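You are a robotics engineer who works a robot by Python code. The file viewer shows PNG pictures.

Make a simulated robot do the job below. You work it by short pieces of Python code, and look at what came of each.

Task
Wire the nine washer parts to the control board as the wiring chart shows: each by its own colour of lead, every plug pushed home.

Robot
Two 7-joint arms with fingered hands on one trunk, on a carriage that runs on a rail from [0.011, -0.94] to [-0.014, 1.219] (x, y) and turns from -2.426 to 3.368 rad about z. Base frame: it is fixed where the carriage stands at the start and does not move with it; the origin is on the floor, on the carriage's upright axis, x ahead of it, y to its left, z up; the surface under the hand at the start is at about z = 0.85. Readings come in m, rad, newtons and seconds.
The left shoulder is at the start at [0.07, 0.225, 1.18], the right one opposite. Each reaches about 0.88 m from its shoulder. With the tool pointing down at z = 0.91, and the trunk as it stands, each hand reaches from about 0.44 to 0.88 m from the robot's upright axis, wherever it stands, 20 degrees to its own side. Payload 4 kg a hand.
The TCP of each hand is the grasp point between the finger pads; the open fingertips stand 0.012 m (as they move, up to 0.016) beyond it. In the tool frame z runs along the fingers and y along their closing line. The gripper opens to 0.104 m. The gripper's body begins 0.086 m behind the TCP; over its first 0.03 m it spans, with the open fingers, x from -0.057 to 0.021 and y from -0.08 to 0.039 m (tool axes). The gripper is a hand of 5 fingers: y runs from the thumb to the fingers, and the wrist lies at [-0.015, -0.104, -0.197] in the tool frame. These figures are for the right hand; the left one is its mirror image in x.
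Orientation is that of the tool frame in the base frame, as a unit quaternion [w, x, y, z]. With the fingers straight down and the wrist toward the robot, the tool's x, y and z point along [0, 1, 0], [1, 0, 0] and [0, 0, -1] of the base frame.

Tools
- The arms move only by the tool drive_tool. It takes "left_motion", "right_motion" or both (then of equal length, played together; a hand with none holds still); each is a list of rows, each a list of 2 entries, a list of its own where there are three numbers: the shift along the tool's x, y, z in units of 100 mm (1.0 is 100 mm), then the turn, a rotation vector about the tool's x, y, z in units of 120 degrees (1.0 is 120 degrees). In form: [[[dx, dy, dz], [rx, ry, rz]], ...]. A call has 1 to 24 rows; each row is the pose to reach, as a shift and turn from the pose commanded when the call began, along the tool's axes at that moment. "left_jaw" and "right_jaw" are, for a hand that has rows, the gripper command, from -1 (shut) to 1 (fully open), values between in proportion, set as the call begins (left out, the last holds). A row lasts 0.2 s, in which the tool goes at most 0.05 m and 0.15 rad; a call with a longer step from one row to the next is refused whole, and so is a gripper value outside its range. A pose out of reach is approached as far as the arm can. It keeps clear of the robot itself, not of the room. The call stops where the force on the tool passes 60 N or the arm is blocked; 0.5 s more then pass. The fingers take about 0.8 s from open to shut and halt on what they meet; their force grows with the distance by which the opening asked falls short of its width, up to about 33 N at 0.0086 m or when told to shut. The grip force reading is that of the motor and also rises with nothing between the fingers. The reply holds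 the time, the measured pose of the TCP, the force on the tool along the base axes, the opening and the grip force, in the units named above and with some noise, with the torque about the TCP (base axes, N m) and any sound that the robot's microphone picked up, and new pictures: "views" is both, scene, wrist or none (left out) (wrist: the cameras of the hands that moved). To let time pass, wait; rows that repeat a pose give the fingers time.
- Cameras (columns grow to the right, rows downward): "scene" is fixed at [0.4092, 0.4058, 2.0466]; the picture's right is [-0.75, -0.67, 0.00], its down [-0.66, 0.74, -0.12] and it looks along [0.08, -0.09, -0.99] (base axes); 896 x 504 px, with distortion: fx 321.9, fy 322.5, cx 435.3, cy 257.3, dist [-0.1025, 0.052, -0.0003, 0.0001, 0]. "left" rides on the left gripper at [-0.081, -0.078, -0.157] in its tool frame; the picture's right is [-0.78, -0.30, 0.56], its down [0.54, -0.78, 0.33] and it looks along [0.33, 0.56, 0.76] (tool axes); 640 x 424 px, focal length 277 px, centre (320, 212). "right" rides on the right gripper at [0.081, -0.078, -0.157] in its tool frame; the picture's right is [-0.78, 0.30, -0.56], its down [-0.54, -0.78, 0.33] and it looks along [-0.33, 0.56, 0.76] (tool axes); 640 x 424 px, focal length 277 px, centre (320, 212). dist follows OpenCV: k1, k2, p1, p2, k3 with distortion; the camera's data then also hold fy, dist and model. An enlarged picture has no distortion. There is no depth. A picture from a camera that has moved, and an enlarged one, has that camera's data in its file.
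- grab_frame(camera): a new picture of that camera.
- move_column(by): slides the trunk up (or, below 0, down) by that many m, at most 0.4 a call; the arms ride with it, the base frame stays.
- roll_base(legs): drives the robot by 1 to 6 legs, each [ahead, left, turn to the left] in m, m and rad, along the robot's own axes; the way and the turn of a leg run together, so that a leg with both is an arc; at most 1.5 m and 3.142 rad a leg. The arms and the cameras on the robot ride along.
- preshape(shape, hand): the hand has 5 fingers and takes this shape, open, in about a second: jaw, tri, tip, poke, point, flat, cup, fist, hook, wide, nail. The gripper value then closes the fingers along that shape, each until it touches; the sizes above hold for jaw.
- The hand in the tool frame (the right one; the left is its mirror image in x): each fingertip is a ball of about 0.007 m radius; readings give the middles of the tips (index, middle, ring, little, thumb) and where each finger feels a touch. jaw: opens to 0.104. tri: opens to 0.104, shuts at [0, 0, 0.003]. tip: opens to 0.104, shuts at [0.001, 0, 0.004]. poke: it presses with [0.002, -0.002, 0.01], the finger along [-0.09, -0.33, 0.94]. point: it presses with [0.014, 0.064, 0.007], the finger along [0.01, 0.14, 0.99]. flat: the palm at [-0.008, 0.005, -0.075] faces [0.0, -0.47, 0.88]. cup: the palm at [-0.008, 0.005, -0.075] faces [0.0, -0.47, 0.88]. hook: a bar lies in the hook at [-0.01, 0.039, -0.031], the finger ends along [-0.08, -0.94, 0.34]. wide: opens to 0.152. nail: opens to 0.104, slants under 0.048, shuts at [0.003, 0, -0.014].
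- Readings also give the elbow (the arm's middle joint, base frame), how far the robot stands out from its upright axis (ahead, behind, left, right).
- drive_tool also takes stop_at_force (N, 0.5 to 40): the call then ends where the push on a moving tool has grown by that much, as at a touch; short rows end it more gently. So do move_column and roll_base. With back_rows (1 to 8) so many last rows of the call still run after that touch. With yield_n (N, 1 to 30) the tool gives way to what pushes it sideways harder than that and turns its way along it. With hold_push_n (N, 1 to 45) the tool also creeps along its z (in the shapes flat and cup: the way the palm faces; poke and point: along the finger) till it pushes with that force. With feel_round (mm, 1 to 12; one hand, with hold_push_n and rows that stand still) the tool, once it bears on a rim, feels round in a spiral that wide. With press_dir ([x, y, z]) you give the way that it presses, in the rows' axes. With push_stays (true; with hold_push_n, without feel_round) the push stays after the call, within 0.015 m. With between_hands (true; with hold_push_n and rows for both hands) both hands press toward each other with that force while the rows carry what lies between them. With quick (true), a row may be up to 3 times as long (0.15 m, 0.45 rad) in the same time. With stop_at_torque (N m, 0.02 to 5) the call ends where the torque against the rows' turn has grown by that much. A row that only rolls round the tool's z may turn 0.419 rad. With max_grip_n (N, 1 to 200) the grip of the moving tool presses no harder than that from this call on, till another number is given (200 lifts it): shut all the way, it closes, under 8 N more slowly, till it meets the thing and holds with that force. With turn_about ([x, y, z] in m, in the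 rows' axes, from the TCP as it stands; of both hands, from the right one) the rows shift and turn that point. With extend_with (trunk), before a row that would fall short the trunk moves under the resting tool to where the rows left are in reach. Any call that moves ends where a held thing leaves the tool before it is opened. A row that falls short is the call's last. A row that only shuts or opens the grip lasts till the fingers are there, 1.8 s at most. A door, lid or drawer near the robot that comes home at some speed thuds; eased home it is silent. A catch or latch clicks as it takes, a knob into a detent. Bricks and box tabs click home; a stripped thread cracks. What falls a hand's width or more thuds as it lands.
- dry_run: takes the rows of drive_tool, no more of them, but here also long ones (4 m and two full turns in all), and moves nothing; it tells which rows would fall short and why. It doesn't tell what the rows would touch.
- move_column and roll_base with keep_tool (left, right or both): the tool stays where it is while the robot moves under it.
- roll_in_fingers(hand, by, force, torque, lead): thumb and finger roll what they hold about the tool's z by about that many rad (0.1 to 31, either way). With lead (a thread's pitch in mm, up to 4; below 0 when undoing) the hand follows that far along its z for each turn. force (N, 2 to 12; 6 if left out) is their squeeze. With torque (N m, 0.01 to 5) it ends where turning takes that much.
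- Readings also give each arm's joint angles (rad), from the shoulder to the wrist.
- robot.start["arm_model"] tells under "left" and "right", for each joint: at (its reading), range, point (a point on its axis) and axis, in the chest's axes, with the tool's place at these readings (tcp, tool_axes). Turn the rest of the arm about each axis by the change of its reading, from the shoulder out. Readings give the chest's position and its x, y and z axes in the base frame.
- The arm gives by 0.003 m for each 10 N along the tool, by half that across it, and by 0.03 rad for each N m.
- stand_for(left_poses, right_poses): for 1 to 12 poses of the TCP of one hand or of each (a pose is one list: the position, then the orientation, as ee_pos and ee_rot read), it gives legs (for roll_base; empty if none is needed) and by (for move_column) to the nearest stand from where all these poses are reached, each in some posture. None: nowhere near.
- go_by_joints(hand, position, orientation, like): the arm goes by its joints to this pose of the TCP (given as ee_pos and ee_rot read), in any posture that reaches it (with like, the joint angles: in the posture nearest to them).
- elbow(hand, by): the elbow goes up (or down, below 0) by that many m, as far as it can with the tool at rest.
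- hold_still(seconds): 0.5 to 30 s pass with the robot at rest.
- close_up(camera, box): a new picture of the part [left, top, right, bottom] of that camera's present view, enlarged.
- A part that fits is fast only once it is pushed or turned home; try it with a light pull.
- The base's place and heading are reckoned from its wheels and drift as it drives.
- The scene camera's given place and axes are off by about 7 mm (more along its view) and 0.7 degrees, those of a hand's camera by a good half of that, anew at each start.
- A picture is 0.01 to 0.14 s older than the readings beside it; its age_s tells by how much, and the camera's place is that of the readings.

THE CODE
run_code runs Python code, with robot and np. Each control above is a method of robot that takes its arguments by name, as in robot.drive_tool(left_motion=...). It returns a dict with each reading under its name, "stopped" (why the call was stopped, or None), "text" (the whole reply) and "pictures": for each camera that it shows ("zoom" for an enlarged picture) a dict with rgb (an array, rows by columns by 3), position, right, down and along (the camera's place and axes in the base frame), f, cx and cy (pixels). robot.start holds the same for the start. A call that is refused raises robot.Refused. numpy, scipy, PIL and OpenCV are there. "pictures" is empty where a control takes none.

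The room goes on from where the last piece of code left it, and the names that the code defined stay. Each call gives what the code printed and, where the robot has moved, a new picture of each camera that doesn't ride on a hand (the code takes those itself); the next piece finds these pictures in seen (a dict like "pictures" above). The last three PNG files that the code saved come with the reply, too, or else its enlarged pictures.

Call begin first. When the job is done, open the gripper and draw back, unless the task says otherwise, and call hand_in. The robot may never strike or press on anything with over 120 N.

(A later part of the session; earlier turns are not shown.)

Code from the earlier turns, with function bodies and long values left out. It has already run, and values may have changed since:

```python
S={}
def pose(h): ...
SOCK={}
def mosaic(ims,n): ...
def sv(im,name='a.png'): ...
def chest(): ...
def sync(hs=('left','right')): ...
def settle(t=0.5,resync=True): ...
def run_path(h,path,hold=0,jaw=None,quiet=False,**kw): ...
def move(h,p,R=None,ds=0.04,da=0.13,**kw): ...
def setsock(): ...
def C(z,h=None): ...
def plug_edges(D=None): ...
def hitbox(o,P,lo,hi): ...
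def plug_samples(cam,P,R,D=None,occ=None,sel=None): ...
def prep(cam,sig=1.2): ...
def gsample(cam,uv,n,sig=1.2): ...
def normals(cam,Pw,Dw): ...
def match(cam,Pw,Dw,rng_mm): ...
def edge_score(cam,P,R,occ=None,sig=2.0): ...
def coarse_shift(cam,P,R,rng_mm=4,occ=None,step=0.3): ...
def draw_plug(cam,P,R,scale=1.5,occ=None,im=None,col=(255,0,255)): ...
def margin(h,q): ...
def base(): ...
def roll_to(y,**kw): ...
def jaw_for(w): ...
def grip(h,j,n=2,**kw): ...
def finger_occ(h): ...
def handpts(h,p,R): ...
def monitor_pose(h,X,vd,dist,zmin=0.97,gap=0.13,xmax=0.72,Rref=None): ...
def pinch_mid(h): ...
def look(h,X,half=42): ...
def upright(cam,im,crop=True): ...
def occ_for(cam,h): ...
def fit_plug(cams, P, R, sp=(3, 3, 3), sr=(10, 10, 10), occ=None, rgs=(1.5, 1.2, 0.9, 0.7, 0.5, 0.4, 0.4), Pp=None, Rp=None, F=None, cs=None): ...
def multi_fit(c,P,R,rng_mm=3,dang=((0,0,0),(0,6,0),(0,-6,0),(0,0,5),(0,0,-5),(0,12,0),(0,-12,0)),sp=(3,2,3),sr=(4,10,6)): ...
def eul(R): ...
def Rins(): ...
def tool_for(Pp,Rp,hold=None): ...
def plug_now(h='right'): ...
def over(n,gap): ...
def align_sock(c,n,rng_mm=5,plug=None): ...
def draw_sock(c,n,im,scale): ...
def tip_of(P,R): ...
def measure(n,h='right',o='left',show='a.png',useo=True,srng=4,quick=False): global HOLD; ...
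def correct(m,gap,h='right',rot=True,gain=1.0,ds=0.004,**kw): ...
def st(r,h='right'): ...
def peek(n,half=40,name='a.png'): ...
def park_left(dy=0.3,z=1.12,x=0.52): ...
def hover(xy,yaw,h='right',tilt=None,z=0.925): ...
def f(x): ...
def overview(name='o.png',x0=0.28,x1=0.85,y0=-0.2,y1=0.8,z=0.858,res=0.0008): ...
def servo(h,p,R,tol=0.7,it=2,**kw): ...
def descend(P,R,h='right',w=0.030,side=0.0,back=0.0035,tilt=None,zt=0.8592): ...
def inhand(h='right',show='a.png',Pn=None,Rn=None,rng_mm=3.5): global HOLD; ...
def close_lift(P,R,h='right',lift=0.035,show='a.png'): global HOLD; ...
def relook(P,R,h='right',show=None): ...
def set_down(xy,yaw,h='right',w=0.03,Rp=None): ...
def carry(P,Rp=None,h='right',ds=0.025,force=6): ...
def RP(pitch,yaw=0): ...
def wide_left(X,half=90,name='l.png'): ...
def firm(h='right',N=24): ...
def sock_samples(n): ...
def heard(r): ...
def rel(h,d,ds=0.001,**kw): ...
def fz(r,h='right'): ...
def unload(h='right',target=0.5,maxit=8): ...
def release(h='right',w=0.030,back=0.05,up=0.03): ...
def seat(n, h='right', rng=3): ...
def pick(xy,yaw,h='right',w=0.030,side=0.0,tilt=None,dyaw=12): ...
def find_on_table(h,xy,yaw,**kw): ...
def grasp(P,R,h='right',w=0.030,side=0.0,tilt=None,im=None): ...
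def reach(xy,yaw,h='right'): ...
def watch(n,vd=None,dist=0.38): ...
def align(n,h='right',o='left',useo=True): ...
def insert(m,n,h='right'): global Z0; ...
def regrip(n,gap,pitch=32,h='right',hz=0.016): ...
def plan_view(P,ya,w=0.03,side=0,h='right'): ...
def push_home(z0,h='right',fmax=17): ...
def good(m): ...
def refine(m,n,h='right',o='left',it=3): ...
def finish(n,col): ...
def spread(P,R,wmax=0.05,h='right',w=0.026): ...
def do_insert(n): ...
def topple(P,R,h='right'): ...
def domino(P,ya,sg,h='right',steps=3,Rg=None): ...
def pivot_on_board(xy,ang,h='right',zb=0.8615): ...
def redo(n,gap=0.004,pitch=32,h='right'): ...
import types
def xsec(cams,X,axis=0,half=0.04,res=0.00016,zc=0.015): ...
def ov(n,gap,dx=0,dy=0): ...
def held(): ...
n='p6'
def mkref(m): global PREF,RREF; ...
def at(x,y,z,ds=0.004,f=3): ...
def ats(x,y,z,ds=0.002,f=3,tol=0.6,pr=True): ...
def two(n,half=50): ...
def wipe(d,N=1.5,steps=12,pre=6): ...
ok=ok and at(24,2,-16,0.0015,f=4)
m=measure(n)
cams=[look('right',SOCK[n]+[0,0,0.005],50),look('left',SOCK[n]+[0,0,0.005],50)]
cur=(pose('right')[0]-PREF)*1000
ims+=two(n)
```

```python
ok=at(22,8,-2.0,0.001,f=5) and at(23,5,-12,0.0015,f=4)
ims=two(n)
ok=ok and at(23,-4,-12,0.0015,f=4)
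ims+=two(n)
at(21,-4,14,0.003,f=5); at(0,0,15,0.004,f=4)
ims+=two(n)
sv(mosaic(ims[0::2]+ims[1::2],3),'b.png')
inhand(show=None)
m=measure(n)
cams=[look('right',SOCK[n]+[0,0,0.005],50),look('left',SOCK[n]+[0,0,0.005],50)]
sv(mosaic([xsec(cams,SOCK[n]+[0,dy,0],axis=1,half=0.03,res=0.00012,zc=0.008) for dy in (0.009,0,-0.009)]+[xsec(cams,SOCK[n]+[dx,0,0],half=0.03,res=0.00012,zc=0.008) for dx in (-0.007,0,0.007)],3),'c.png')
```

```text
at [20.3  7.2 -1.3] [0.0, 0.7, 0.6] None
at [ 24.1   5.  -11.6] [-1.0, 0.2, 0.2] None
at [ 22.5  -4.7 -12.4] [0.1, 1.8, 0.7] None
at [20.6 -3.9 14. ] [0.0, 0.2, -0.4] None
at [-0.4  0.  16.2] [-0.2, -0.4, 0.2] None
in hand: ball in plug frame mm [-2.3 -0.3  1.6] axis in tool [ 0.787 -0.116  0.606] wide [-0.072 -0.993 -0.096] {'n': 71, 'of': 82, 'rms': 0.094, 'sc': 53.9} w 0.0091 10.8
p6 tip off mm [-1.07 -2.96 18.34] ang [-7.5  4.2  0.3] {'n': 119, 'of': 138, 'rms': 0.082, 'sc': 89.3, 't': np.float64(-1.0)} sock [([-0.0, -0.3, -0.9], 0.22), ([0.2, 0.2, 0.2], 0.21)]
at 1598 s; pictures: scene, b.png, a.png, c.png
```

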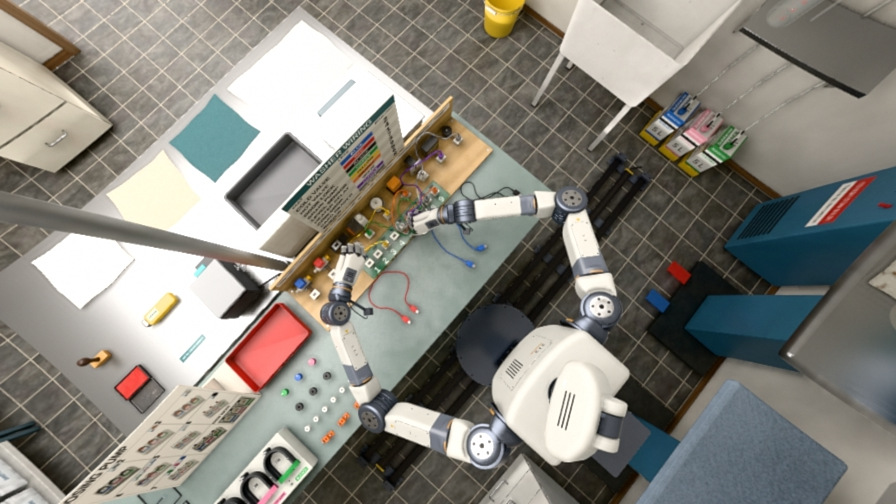

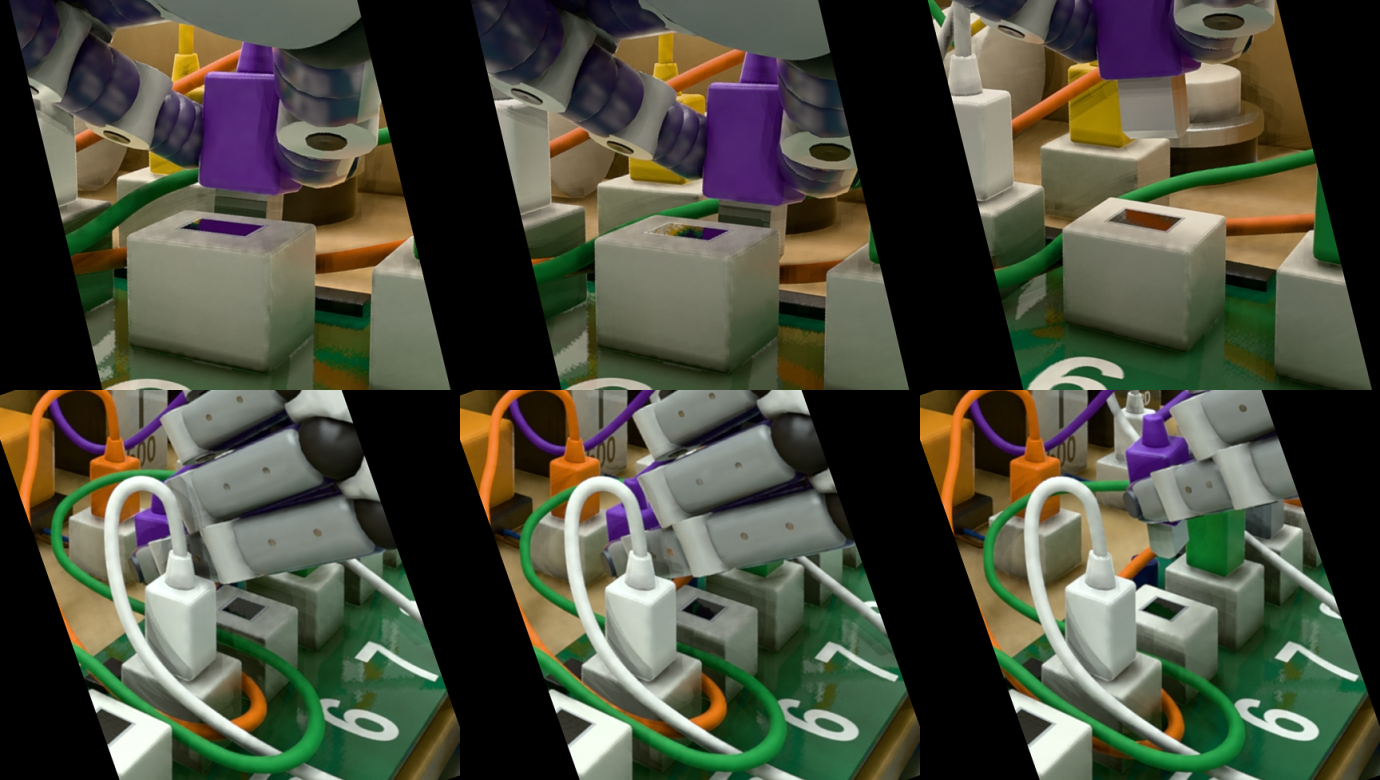

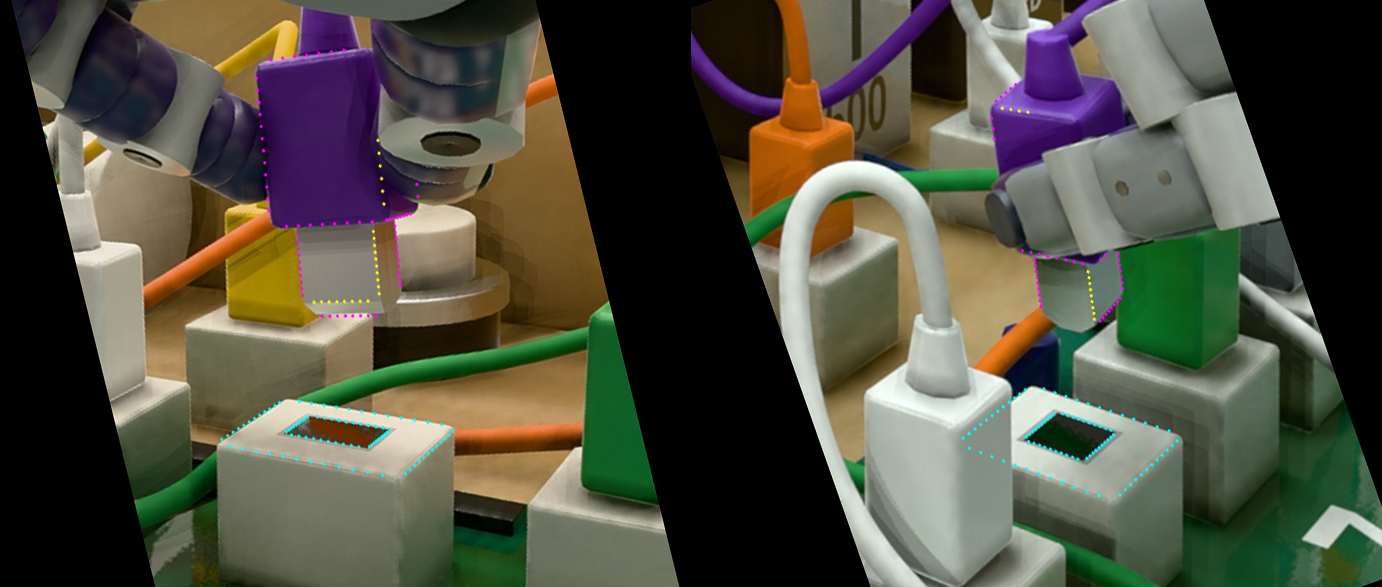

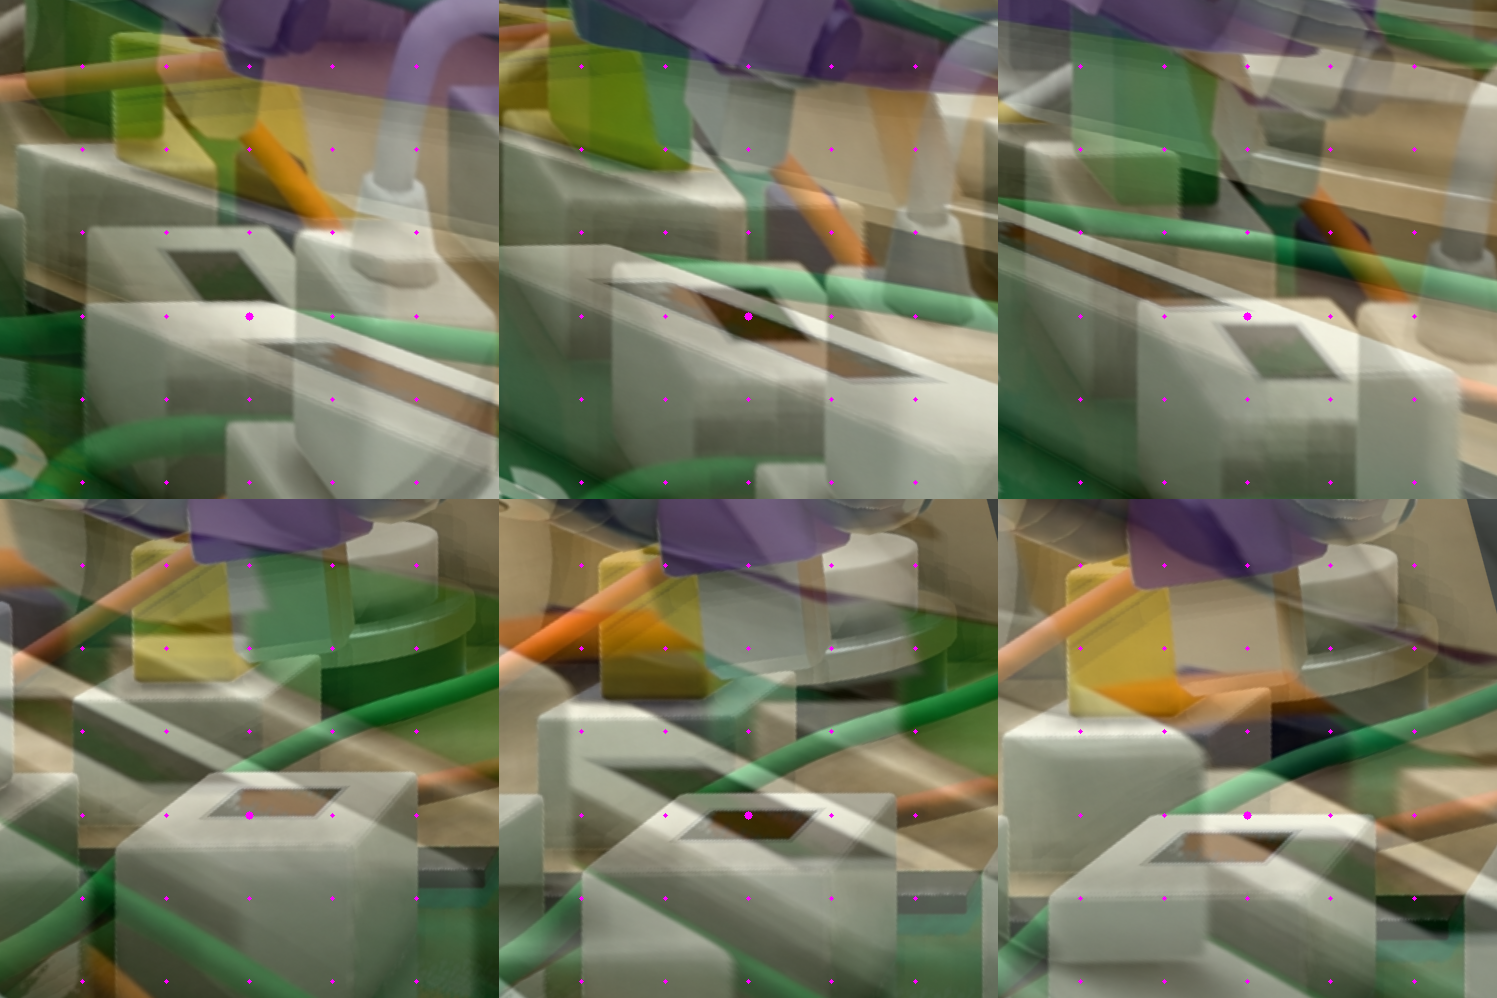

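```python
m=do_insert('p6')
```

```text
in hand: ball in plug frame mm [-2.  -0.9  0.6] axis in tool [ 0.812 -0.137  0.567] wide [-0.114 -0.991 -0.076] {'n': 68, 'of': 85, 'rms': 0.095, 'sc': 49.9} w 0.0091 10.8
p6 tip off mm [-0.45 -0.86 12.49] ang [-1.   2.5  1.1] {'n': 124, 'of': 138, 'rms': 0.084, 'sc': 90.2, 't': np.float64(-0.5)} sock [([-0.5, 0.7, -0.4], 0.21), ([0.2, 0.2, 0.2], 0.2)]
p6 tip off mm [-1.04  0.41  5.99] ang [-0.5  0.1 -1.4] {'n': 85, 'of': 105, 'rms': 0.1, 'sc': 57.1, 't': np.float64(1.0)} sock [([0.4, -0.7, -0.6], 0.15), ([0.2, 0.2, 0.2], 0.17)]
pos [0.6779, 0.2487, 0.9125] F [-0.8, 0.7, 2.7] None M [-0.01, 0.02, -0.02] w 0.0071 23.9 []
entered 1.6
NOT IN
False
at 1604 s; pictures: scene, b.png, a.png, c.png
```

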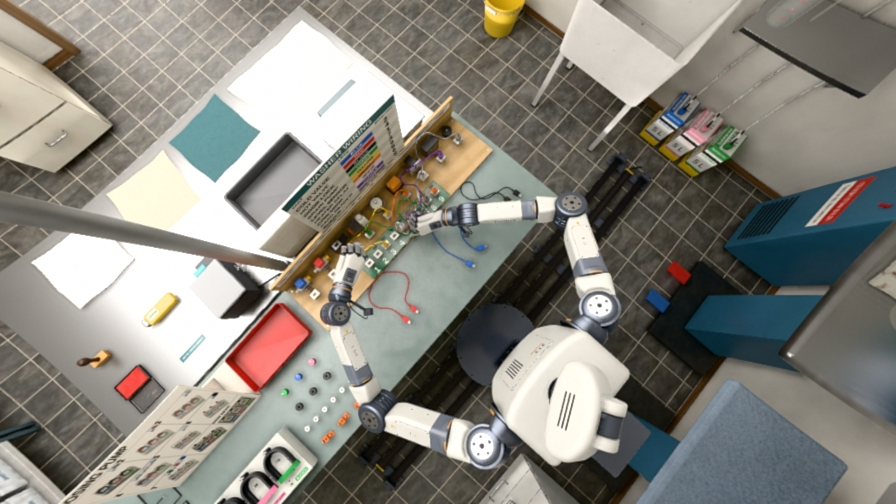

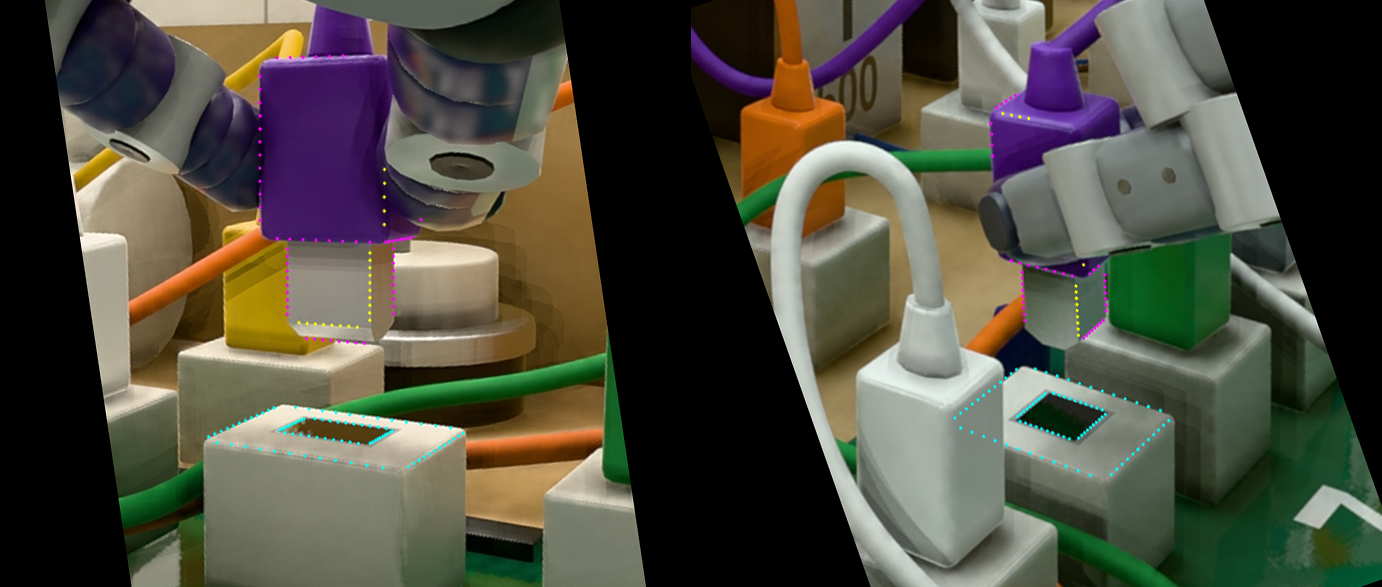

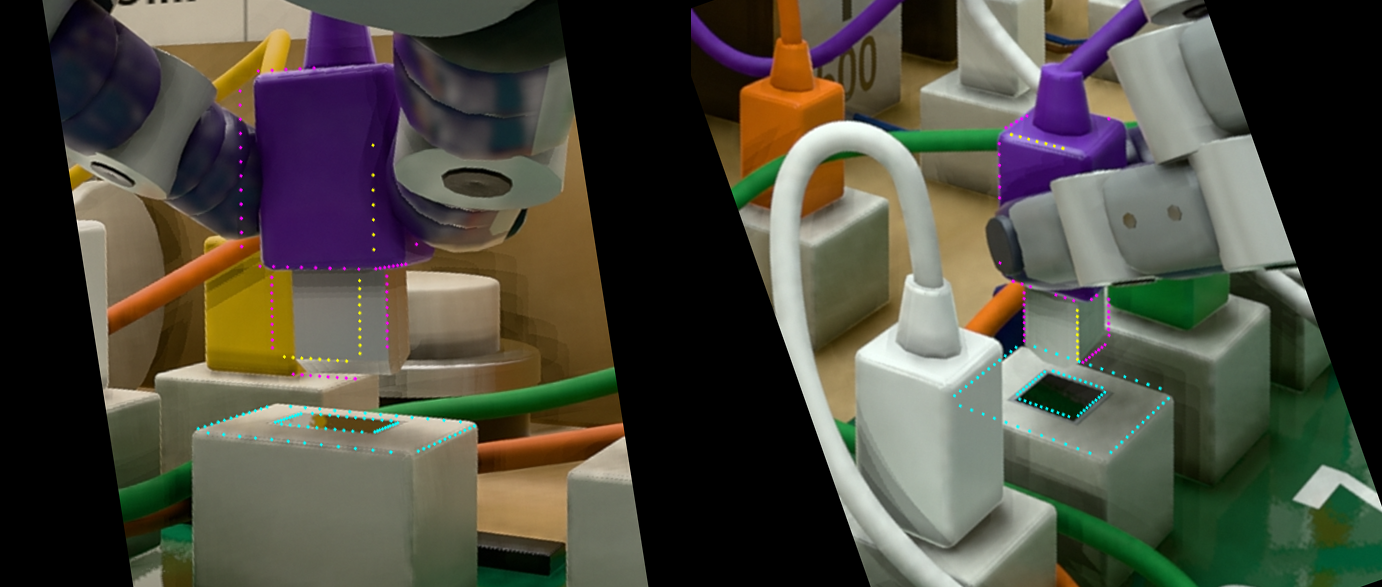

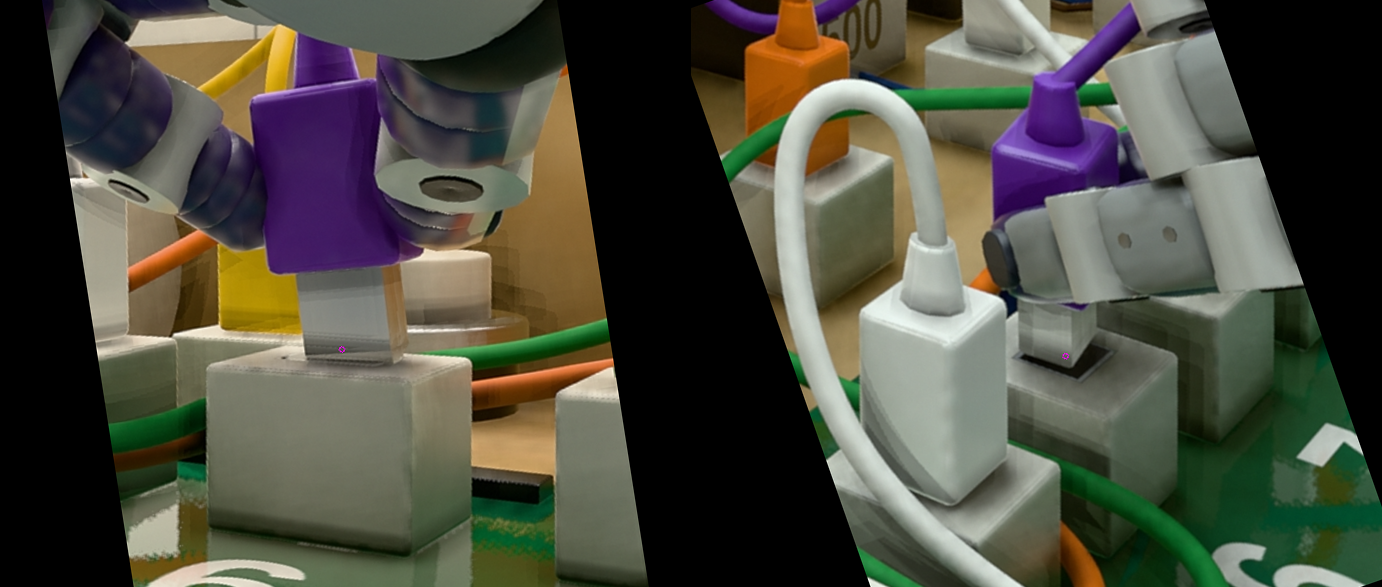

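```python
rel('right',[0,0,0.012],0.002)
settle(0.5)
print(held(), S['right_touch'], S['right_finger_force'])
inhand(show='b.png',rng_mm=5)
m=measure(n)
print(eul(pose('right')[1]))
```

```text
(True, 0.0262) [[0.002, 0.0075, 0.0043], None, None, None, [0.0007, -0.0099, 0.0029]] 10.9
in hand: ball in plug frame mm [-0.9  0.7  3. ] axis in tool [ 0.834 -0.117  0.54 ] wide [-0.092 -0.993 -0.073] {'n': 66, 'of': 82, 'rms': 0.083, 'sc': 52.5} w 0.0092 10.9
p6 tip off mm [-0.08 -0.49  7.22] ang [ 1.6  1.2 -0.5] {'n': 123, 'of': 141, 'rms': 0.085, 'sc': 86.1, 't': np.float64(-1.5)} sock [([-0.2, 0.3, -1.4], 0.16), ([0.3, 0.3, 0.2], 0.17)]
[165.9  56.6 163.3]
at 1606 s; pictures: scene, b.png, a.png
```

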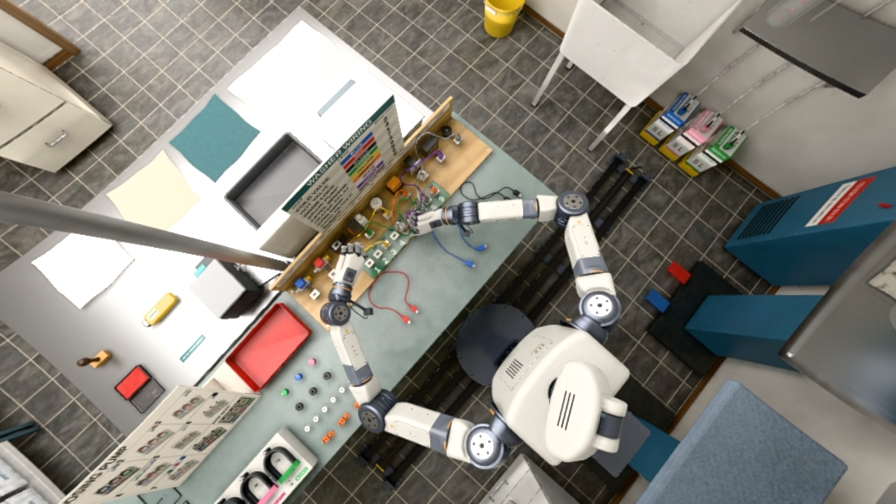

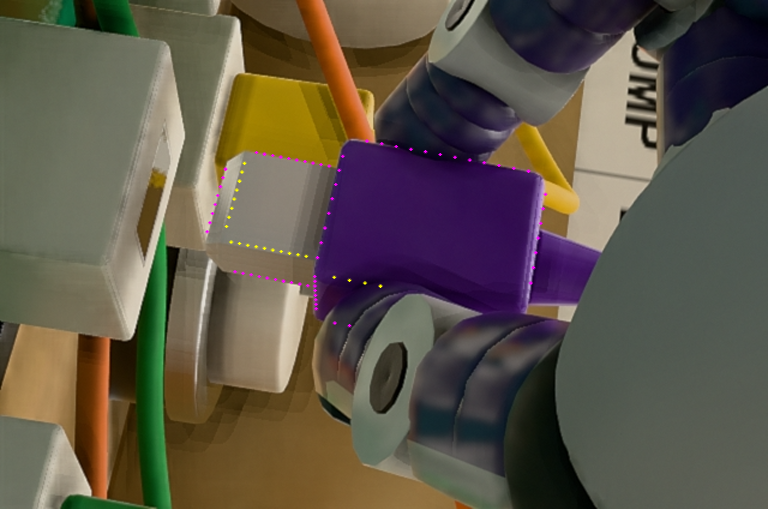

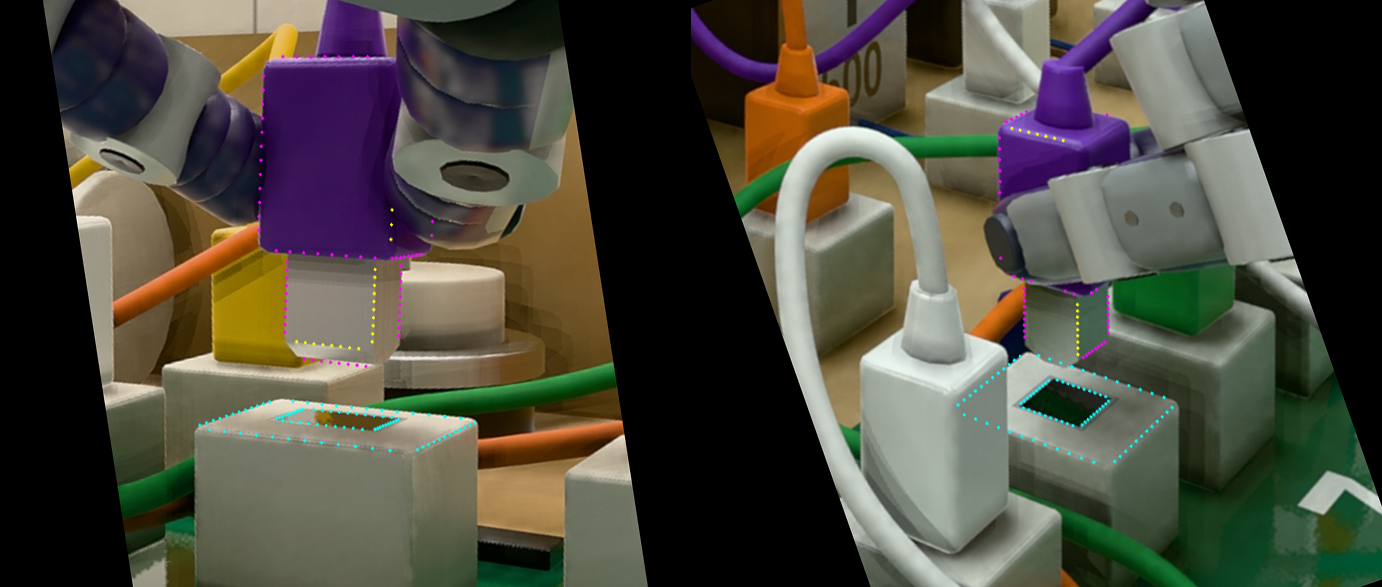

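```python
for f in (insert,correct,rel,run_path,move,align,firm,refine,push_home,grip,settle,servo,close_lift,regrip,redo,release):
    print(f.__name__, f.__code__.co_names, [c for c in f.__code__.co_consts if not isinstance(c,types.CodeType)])
for i in range(3):
    settle(0.5); print(S['right_finger_force'],S['right_gripper_width'])
```

```text
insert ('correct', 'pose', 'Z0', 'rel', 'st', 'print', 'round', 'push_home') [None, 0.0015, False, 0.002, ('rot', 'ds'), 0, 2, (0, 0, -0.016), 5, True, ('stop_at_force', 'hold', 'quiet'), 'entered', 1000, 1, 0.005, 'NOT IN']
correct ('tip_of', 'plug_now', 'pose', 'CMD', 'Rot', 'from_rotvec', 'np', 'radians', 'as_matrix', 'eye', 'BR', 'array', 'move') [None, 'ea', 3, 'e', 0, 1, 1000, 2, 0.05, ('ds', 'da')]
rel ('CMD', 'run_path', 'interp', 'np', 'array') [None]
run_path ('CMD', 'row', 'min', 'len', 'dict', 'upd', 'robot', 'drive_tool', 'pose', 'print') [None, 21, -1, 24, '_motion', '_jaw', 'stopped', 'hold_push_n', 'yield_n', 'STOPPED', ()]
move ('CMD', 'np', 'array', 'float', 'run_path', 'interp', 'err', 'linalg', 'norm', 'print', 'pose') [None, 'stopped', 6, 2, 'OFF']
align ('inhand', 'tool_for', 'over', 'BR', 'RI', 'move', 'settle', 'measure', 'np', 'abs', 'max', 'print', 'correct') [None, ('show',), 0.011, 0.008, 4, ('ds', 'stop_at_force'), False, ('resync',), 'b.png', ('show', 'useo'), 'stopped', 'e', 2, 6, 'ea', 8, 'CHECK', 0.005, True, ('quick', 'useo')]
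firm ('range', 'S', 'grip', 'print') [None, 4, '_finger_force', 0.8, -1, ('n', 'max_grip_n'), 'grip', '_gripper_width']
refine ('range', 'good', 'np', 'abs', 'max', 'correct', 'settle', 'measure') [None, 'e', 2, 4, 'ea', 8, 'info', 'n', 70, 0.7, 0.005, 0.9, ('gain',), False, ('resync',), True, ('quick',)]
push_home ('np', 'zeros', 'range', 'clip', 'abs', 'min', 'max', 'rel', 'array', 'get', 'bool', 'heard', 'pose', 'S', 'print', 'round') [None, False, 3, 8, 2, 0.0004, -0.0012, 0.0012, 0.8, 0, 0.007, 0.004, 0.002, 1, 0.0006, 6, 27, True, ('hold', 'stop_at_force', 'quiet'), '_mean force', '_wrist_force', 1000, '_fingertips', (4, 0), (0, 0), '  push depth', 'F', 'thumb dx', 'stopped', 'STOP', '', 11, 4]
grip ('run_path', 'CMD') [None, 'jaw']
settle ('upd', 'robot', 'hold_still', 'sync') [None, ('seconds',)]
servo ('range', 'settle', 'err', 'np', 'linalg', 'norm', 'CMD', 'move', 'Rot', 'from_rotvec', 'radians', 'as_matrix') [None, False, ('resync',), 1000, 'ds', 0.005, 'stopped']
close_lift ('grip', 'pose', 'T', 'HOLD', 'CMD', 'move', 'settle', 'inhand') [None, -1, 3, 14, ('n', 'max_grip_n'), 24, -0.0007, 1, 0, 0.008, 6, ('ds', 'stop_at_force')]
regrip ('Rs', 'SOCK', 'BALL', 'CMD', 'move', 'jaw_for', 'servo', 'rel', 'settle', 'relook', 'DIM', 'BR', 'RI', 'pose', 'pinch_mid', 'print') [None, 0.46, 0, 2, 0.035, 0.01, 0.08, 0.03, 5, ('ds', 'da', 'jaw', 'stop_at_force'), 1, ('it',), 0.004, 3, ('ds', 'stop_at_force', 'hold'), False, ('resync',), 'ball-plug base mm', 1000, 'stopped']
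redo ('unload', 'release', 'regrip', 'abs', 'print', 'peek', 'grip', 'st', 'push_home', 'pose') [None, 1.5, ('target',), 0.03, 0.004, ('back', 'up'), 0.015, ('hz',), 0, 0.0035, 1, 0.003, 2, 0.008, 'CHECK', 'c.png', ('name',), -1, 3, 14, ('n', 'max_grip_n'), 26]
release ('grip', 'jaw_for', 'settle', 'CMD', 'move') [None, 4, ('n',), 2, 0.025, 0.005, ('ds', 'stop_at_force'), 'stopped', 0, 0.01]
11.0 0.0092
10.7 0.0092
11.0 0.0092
at 1608 s; pictures: scene
```

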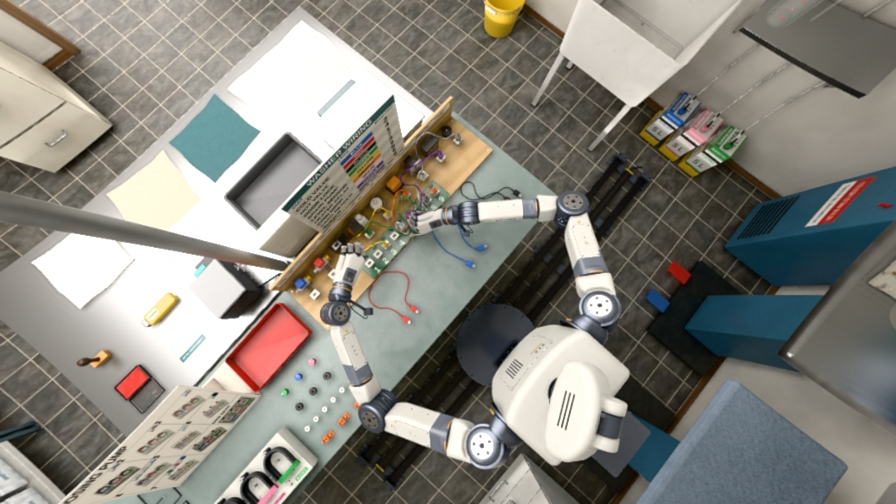

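```python
correct(m,0.003,rot=False); settle(0.5,resync=False)
print(S['right_finger_force'])
m=measure(n)
if good(m) and m['info']['n']>100:
    res=insert(m,n); print(res); peek(n,name='c.png')
```

```text
10.5
p6 tip off mm [1.06 1.99 2.72] ang [ 2.6 -0.1 -0.9] {'n': 87, 'of': 118, 'rms': 0.09, 'sc': 63.4, 't': np.float64(0.0)} sock [([-0.4, 0.7, 2.1], 0.13), ([0.3, 0.3, 0.4], 0.15)]
at 1609 s; pictures: scene, a.png
```

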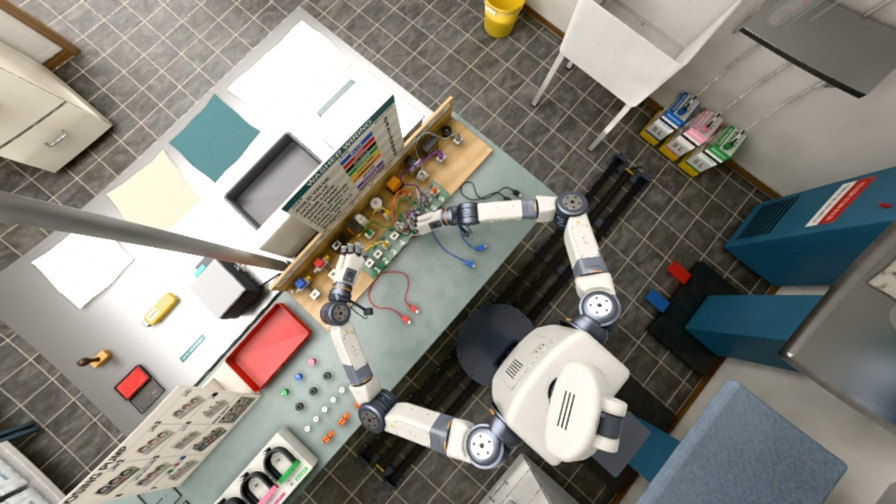

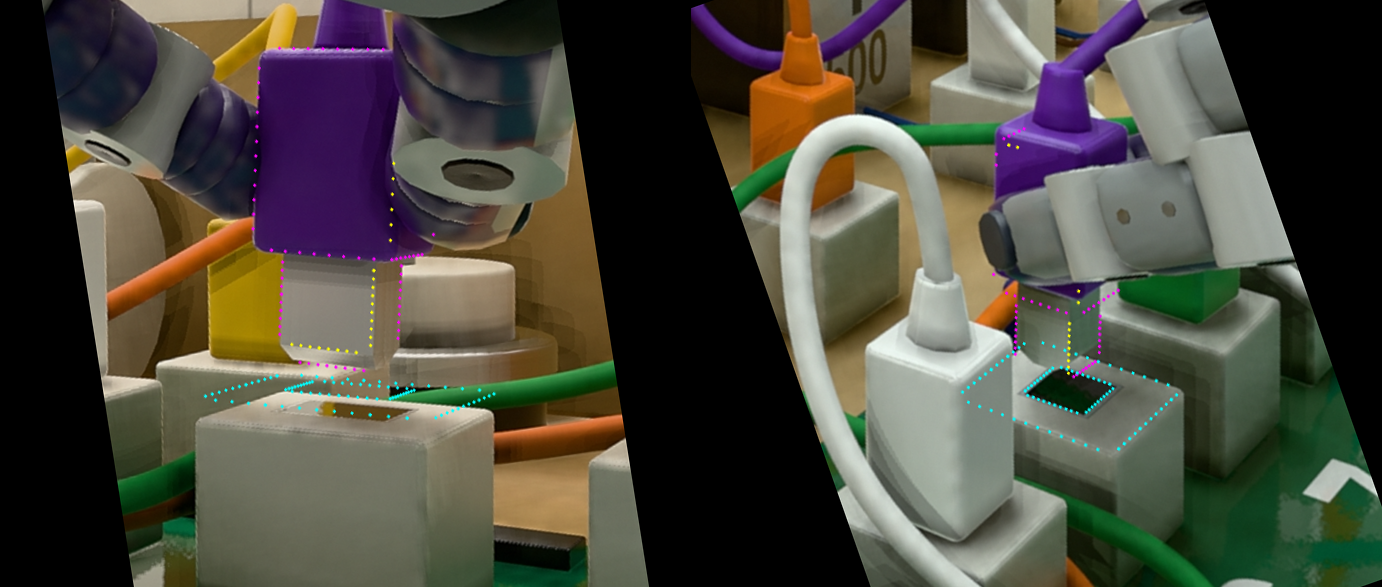

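```python
m=measure(n,srng=1.6)
print(good(m))
```

```text
p6 tip off mm [1.35 1.69 5.07] ang [ 2.7 -0.2 -0.5] {'n': 120, 'of': 143, 'rms': 0.089, 'sc': 87.6, 't': np.float64(0.0)} sock [([-0.7, 1.0, -0.2], 0.15), ([0.2, 0.2, 0.3], 0.16)]
False
at 1609 s; pictures: a.png
```

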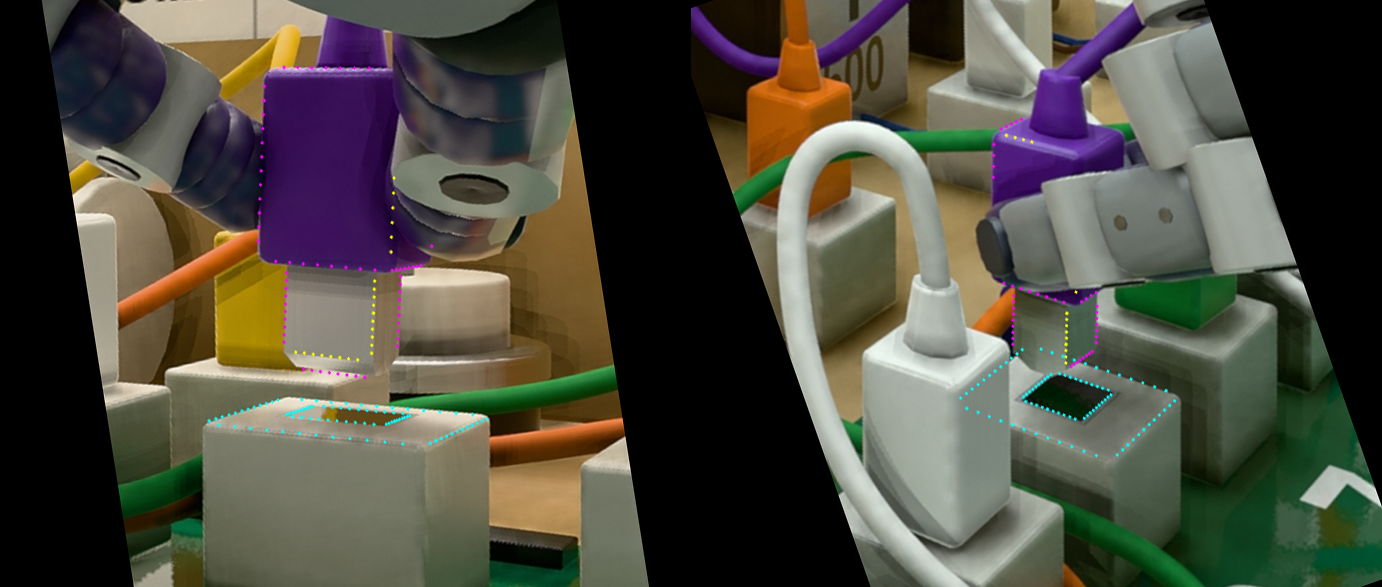

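```python
for i in range(4):
    correct(m,0.004,gain=0.7); settle(0.5,resync=False)
    m=measure(n,srng=1.8)
    print(S['right_finger_force'])
    if np.abs(m['e'][:2]).max()<0.8 and np.abs(m['ea']).max()<2.5 and m['info']['n']>100: break
else: m=None
if m is not None:
    res=insert(m,n); print(res); peek(n,name='c.png')
```

```text
p6 tip off mm [0.61 0.14 3.81] ang [0.2 0.3 0.1] {'n': 110, 'of': 128, 'rms': 0.076, 'sc': 78.7, 't': np.float64(-0.5)} sock [([0.1, -0.2, -0.5], 0.13), ([0.6, 0.7, 0.5], 0.15)]
11.0
pos [0.675, 0.2482, 0.912] F [-0.6, 1.1, 3.0] None M [-0.02, -0.03, 0.01] w 0.0071 23.7 []
entered 2.9
NOT IN
False
at 1614 s; pictures: scene, a.png, c.png
```

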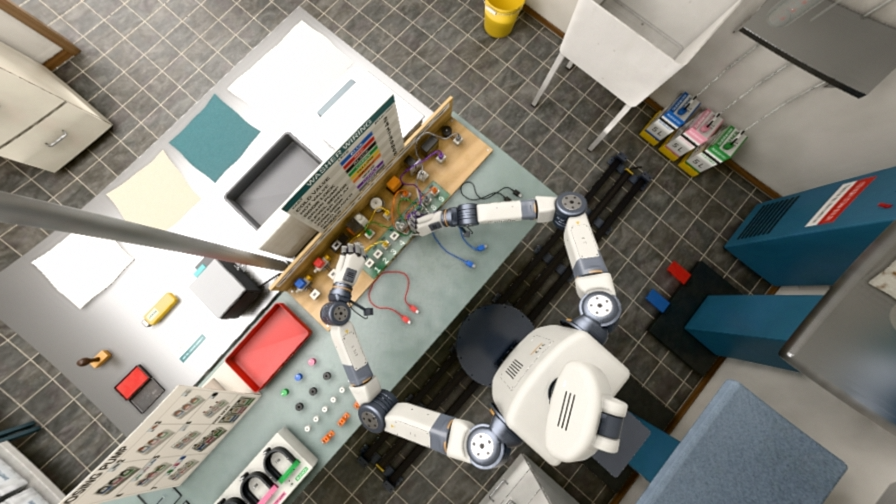

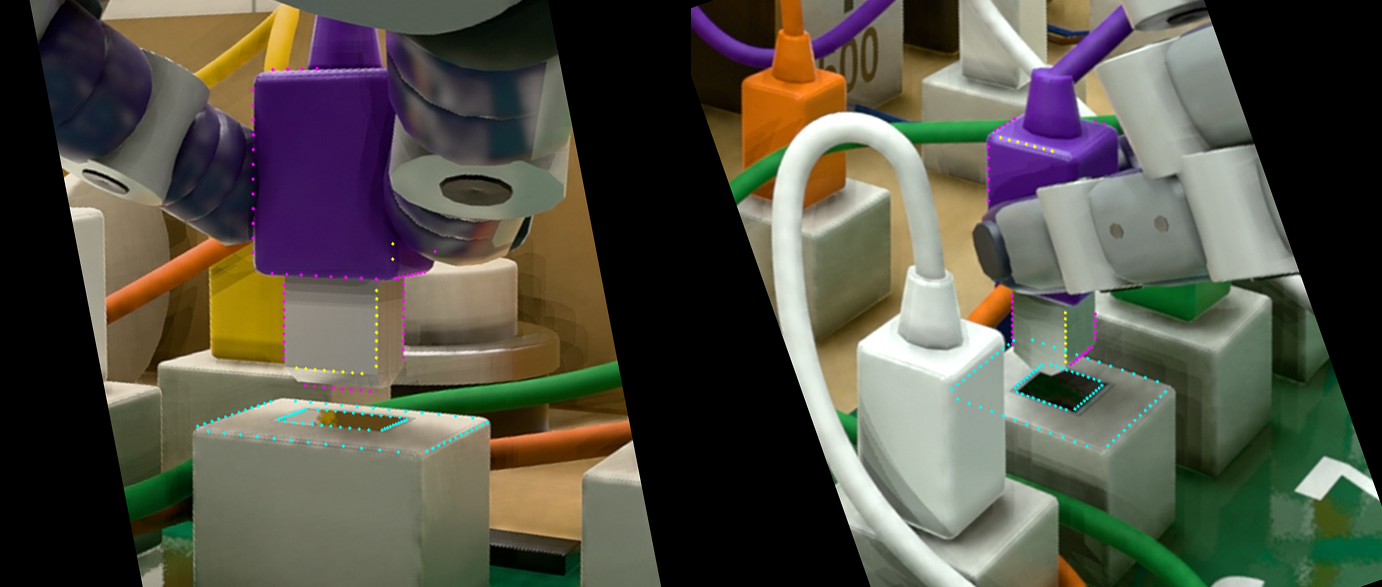

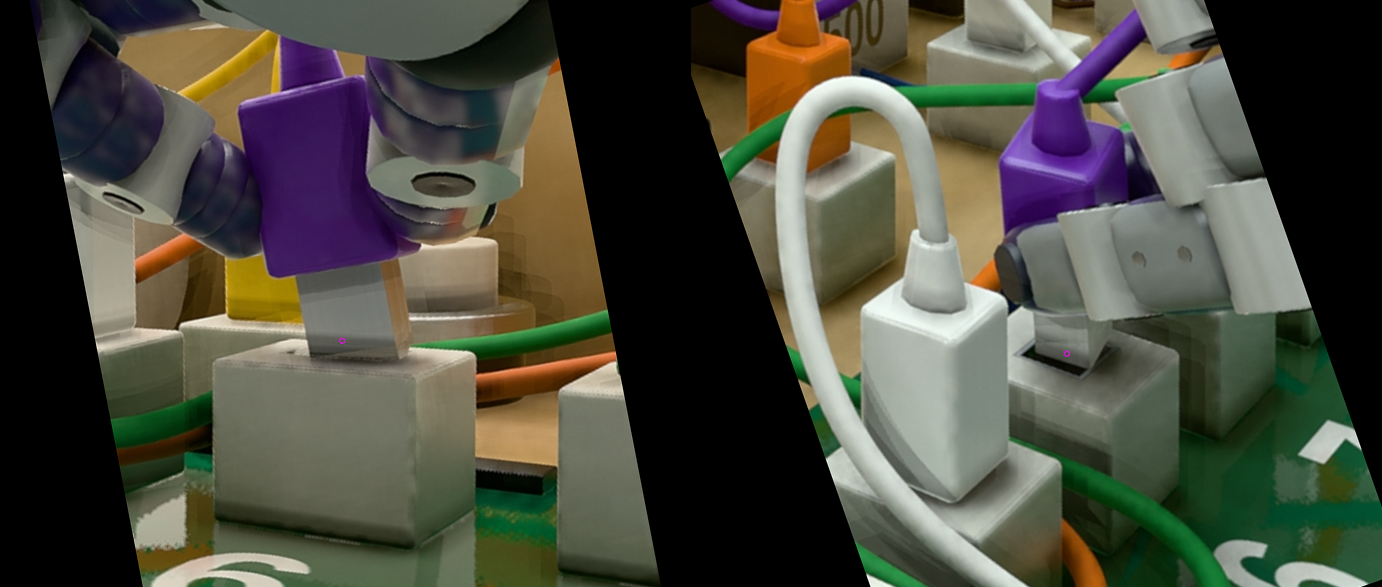

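```python
rel('right',[0,0,0.011],0.002)
grip('right',-1,n=3,max_grip_n=10.5); settle(0.5)
print(held(), S['right_touch'], S['right_finger_force'])
inhand(show='b.png',rng_mm=5)
m=measure(n,srng=2.0)
for i in range(4):
    if np.abs(m['e'][:2]).max()>5 or np.abs(m['ea']).max()>10 or m['info']['n']<90: print('check'); m=None; break
    correct(m,0.0045,gain=0.8); settle(0.5,resync=False)
    m=measure(n,srng=1.8)
    print(S['right_finger_force'])
    if np.abs(m['e'][:2]).max()<0.7 and np.abs(m['ea']).max()<2.5 and m['info']['n']>100: break
else: m=None
if m is not None:
    correct(m,0.0015,rot=False,ds=0.002)
    Z0=pose('right')[0][2]-0.0015
    r=rel('right',[0,0,-0.012],0.001,stop_at_force=4,hold=2,quiet=True); st(r)
    print('entered',(Z0-pose('right')[0][2])*1000)
    peek(n,name='c.png')
```

```text
(True, 0.0292) [[0.001, 0.0065, 0.0043], None, None, None, [0.0, -0.0114, 0.0042]] 4.9
in hand: ball in plug frame mm [-0.4  0.9  2.5] axis in tool [ 0.858 -0.105  0.503] wide [-0.099 -0.994 -0.039] {'n': 72, 'of': 84, 'rms': 0.074, 'sc': 55.7} w 0.0097 4.9
p6 tip off mm [-2.06 -0.79  5.84] ang [0.5 1.9 2.1] {'n': 125, 'of': 139, 'rms': 0.071, 'sc': 93.5, 't': np.float64(-0.5)} sock [([-0.5, 0.6, -0.8], 0.17), ([0.3, 0.3, 0.2], 0.16)]
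p6 tip off mm [ 0.49 -0.11  5.33] ang [-1.  -1.1  2. ] {'n': 117, 'of': 125, 'rms': 0.077, 'sc': 83.5, 't': np.float64(-0.5)} sock [([0.4, -0.6, -0.2], 0.16), ([0.3, 0.3, 0.2], 0.16)]
5.2
pos [0.6774, 0.2511, 0.9093] F [-0.5, 1.2, 2.3] None M [0.0, 0.03, 0.02] w 0.0083 10.6 []
entered 4.8000000000000265
at 1622 s; pictures: scene, b.png, a.png, c.png
```

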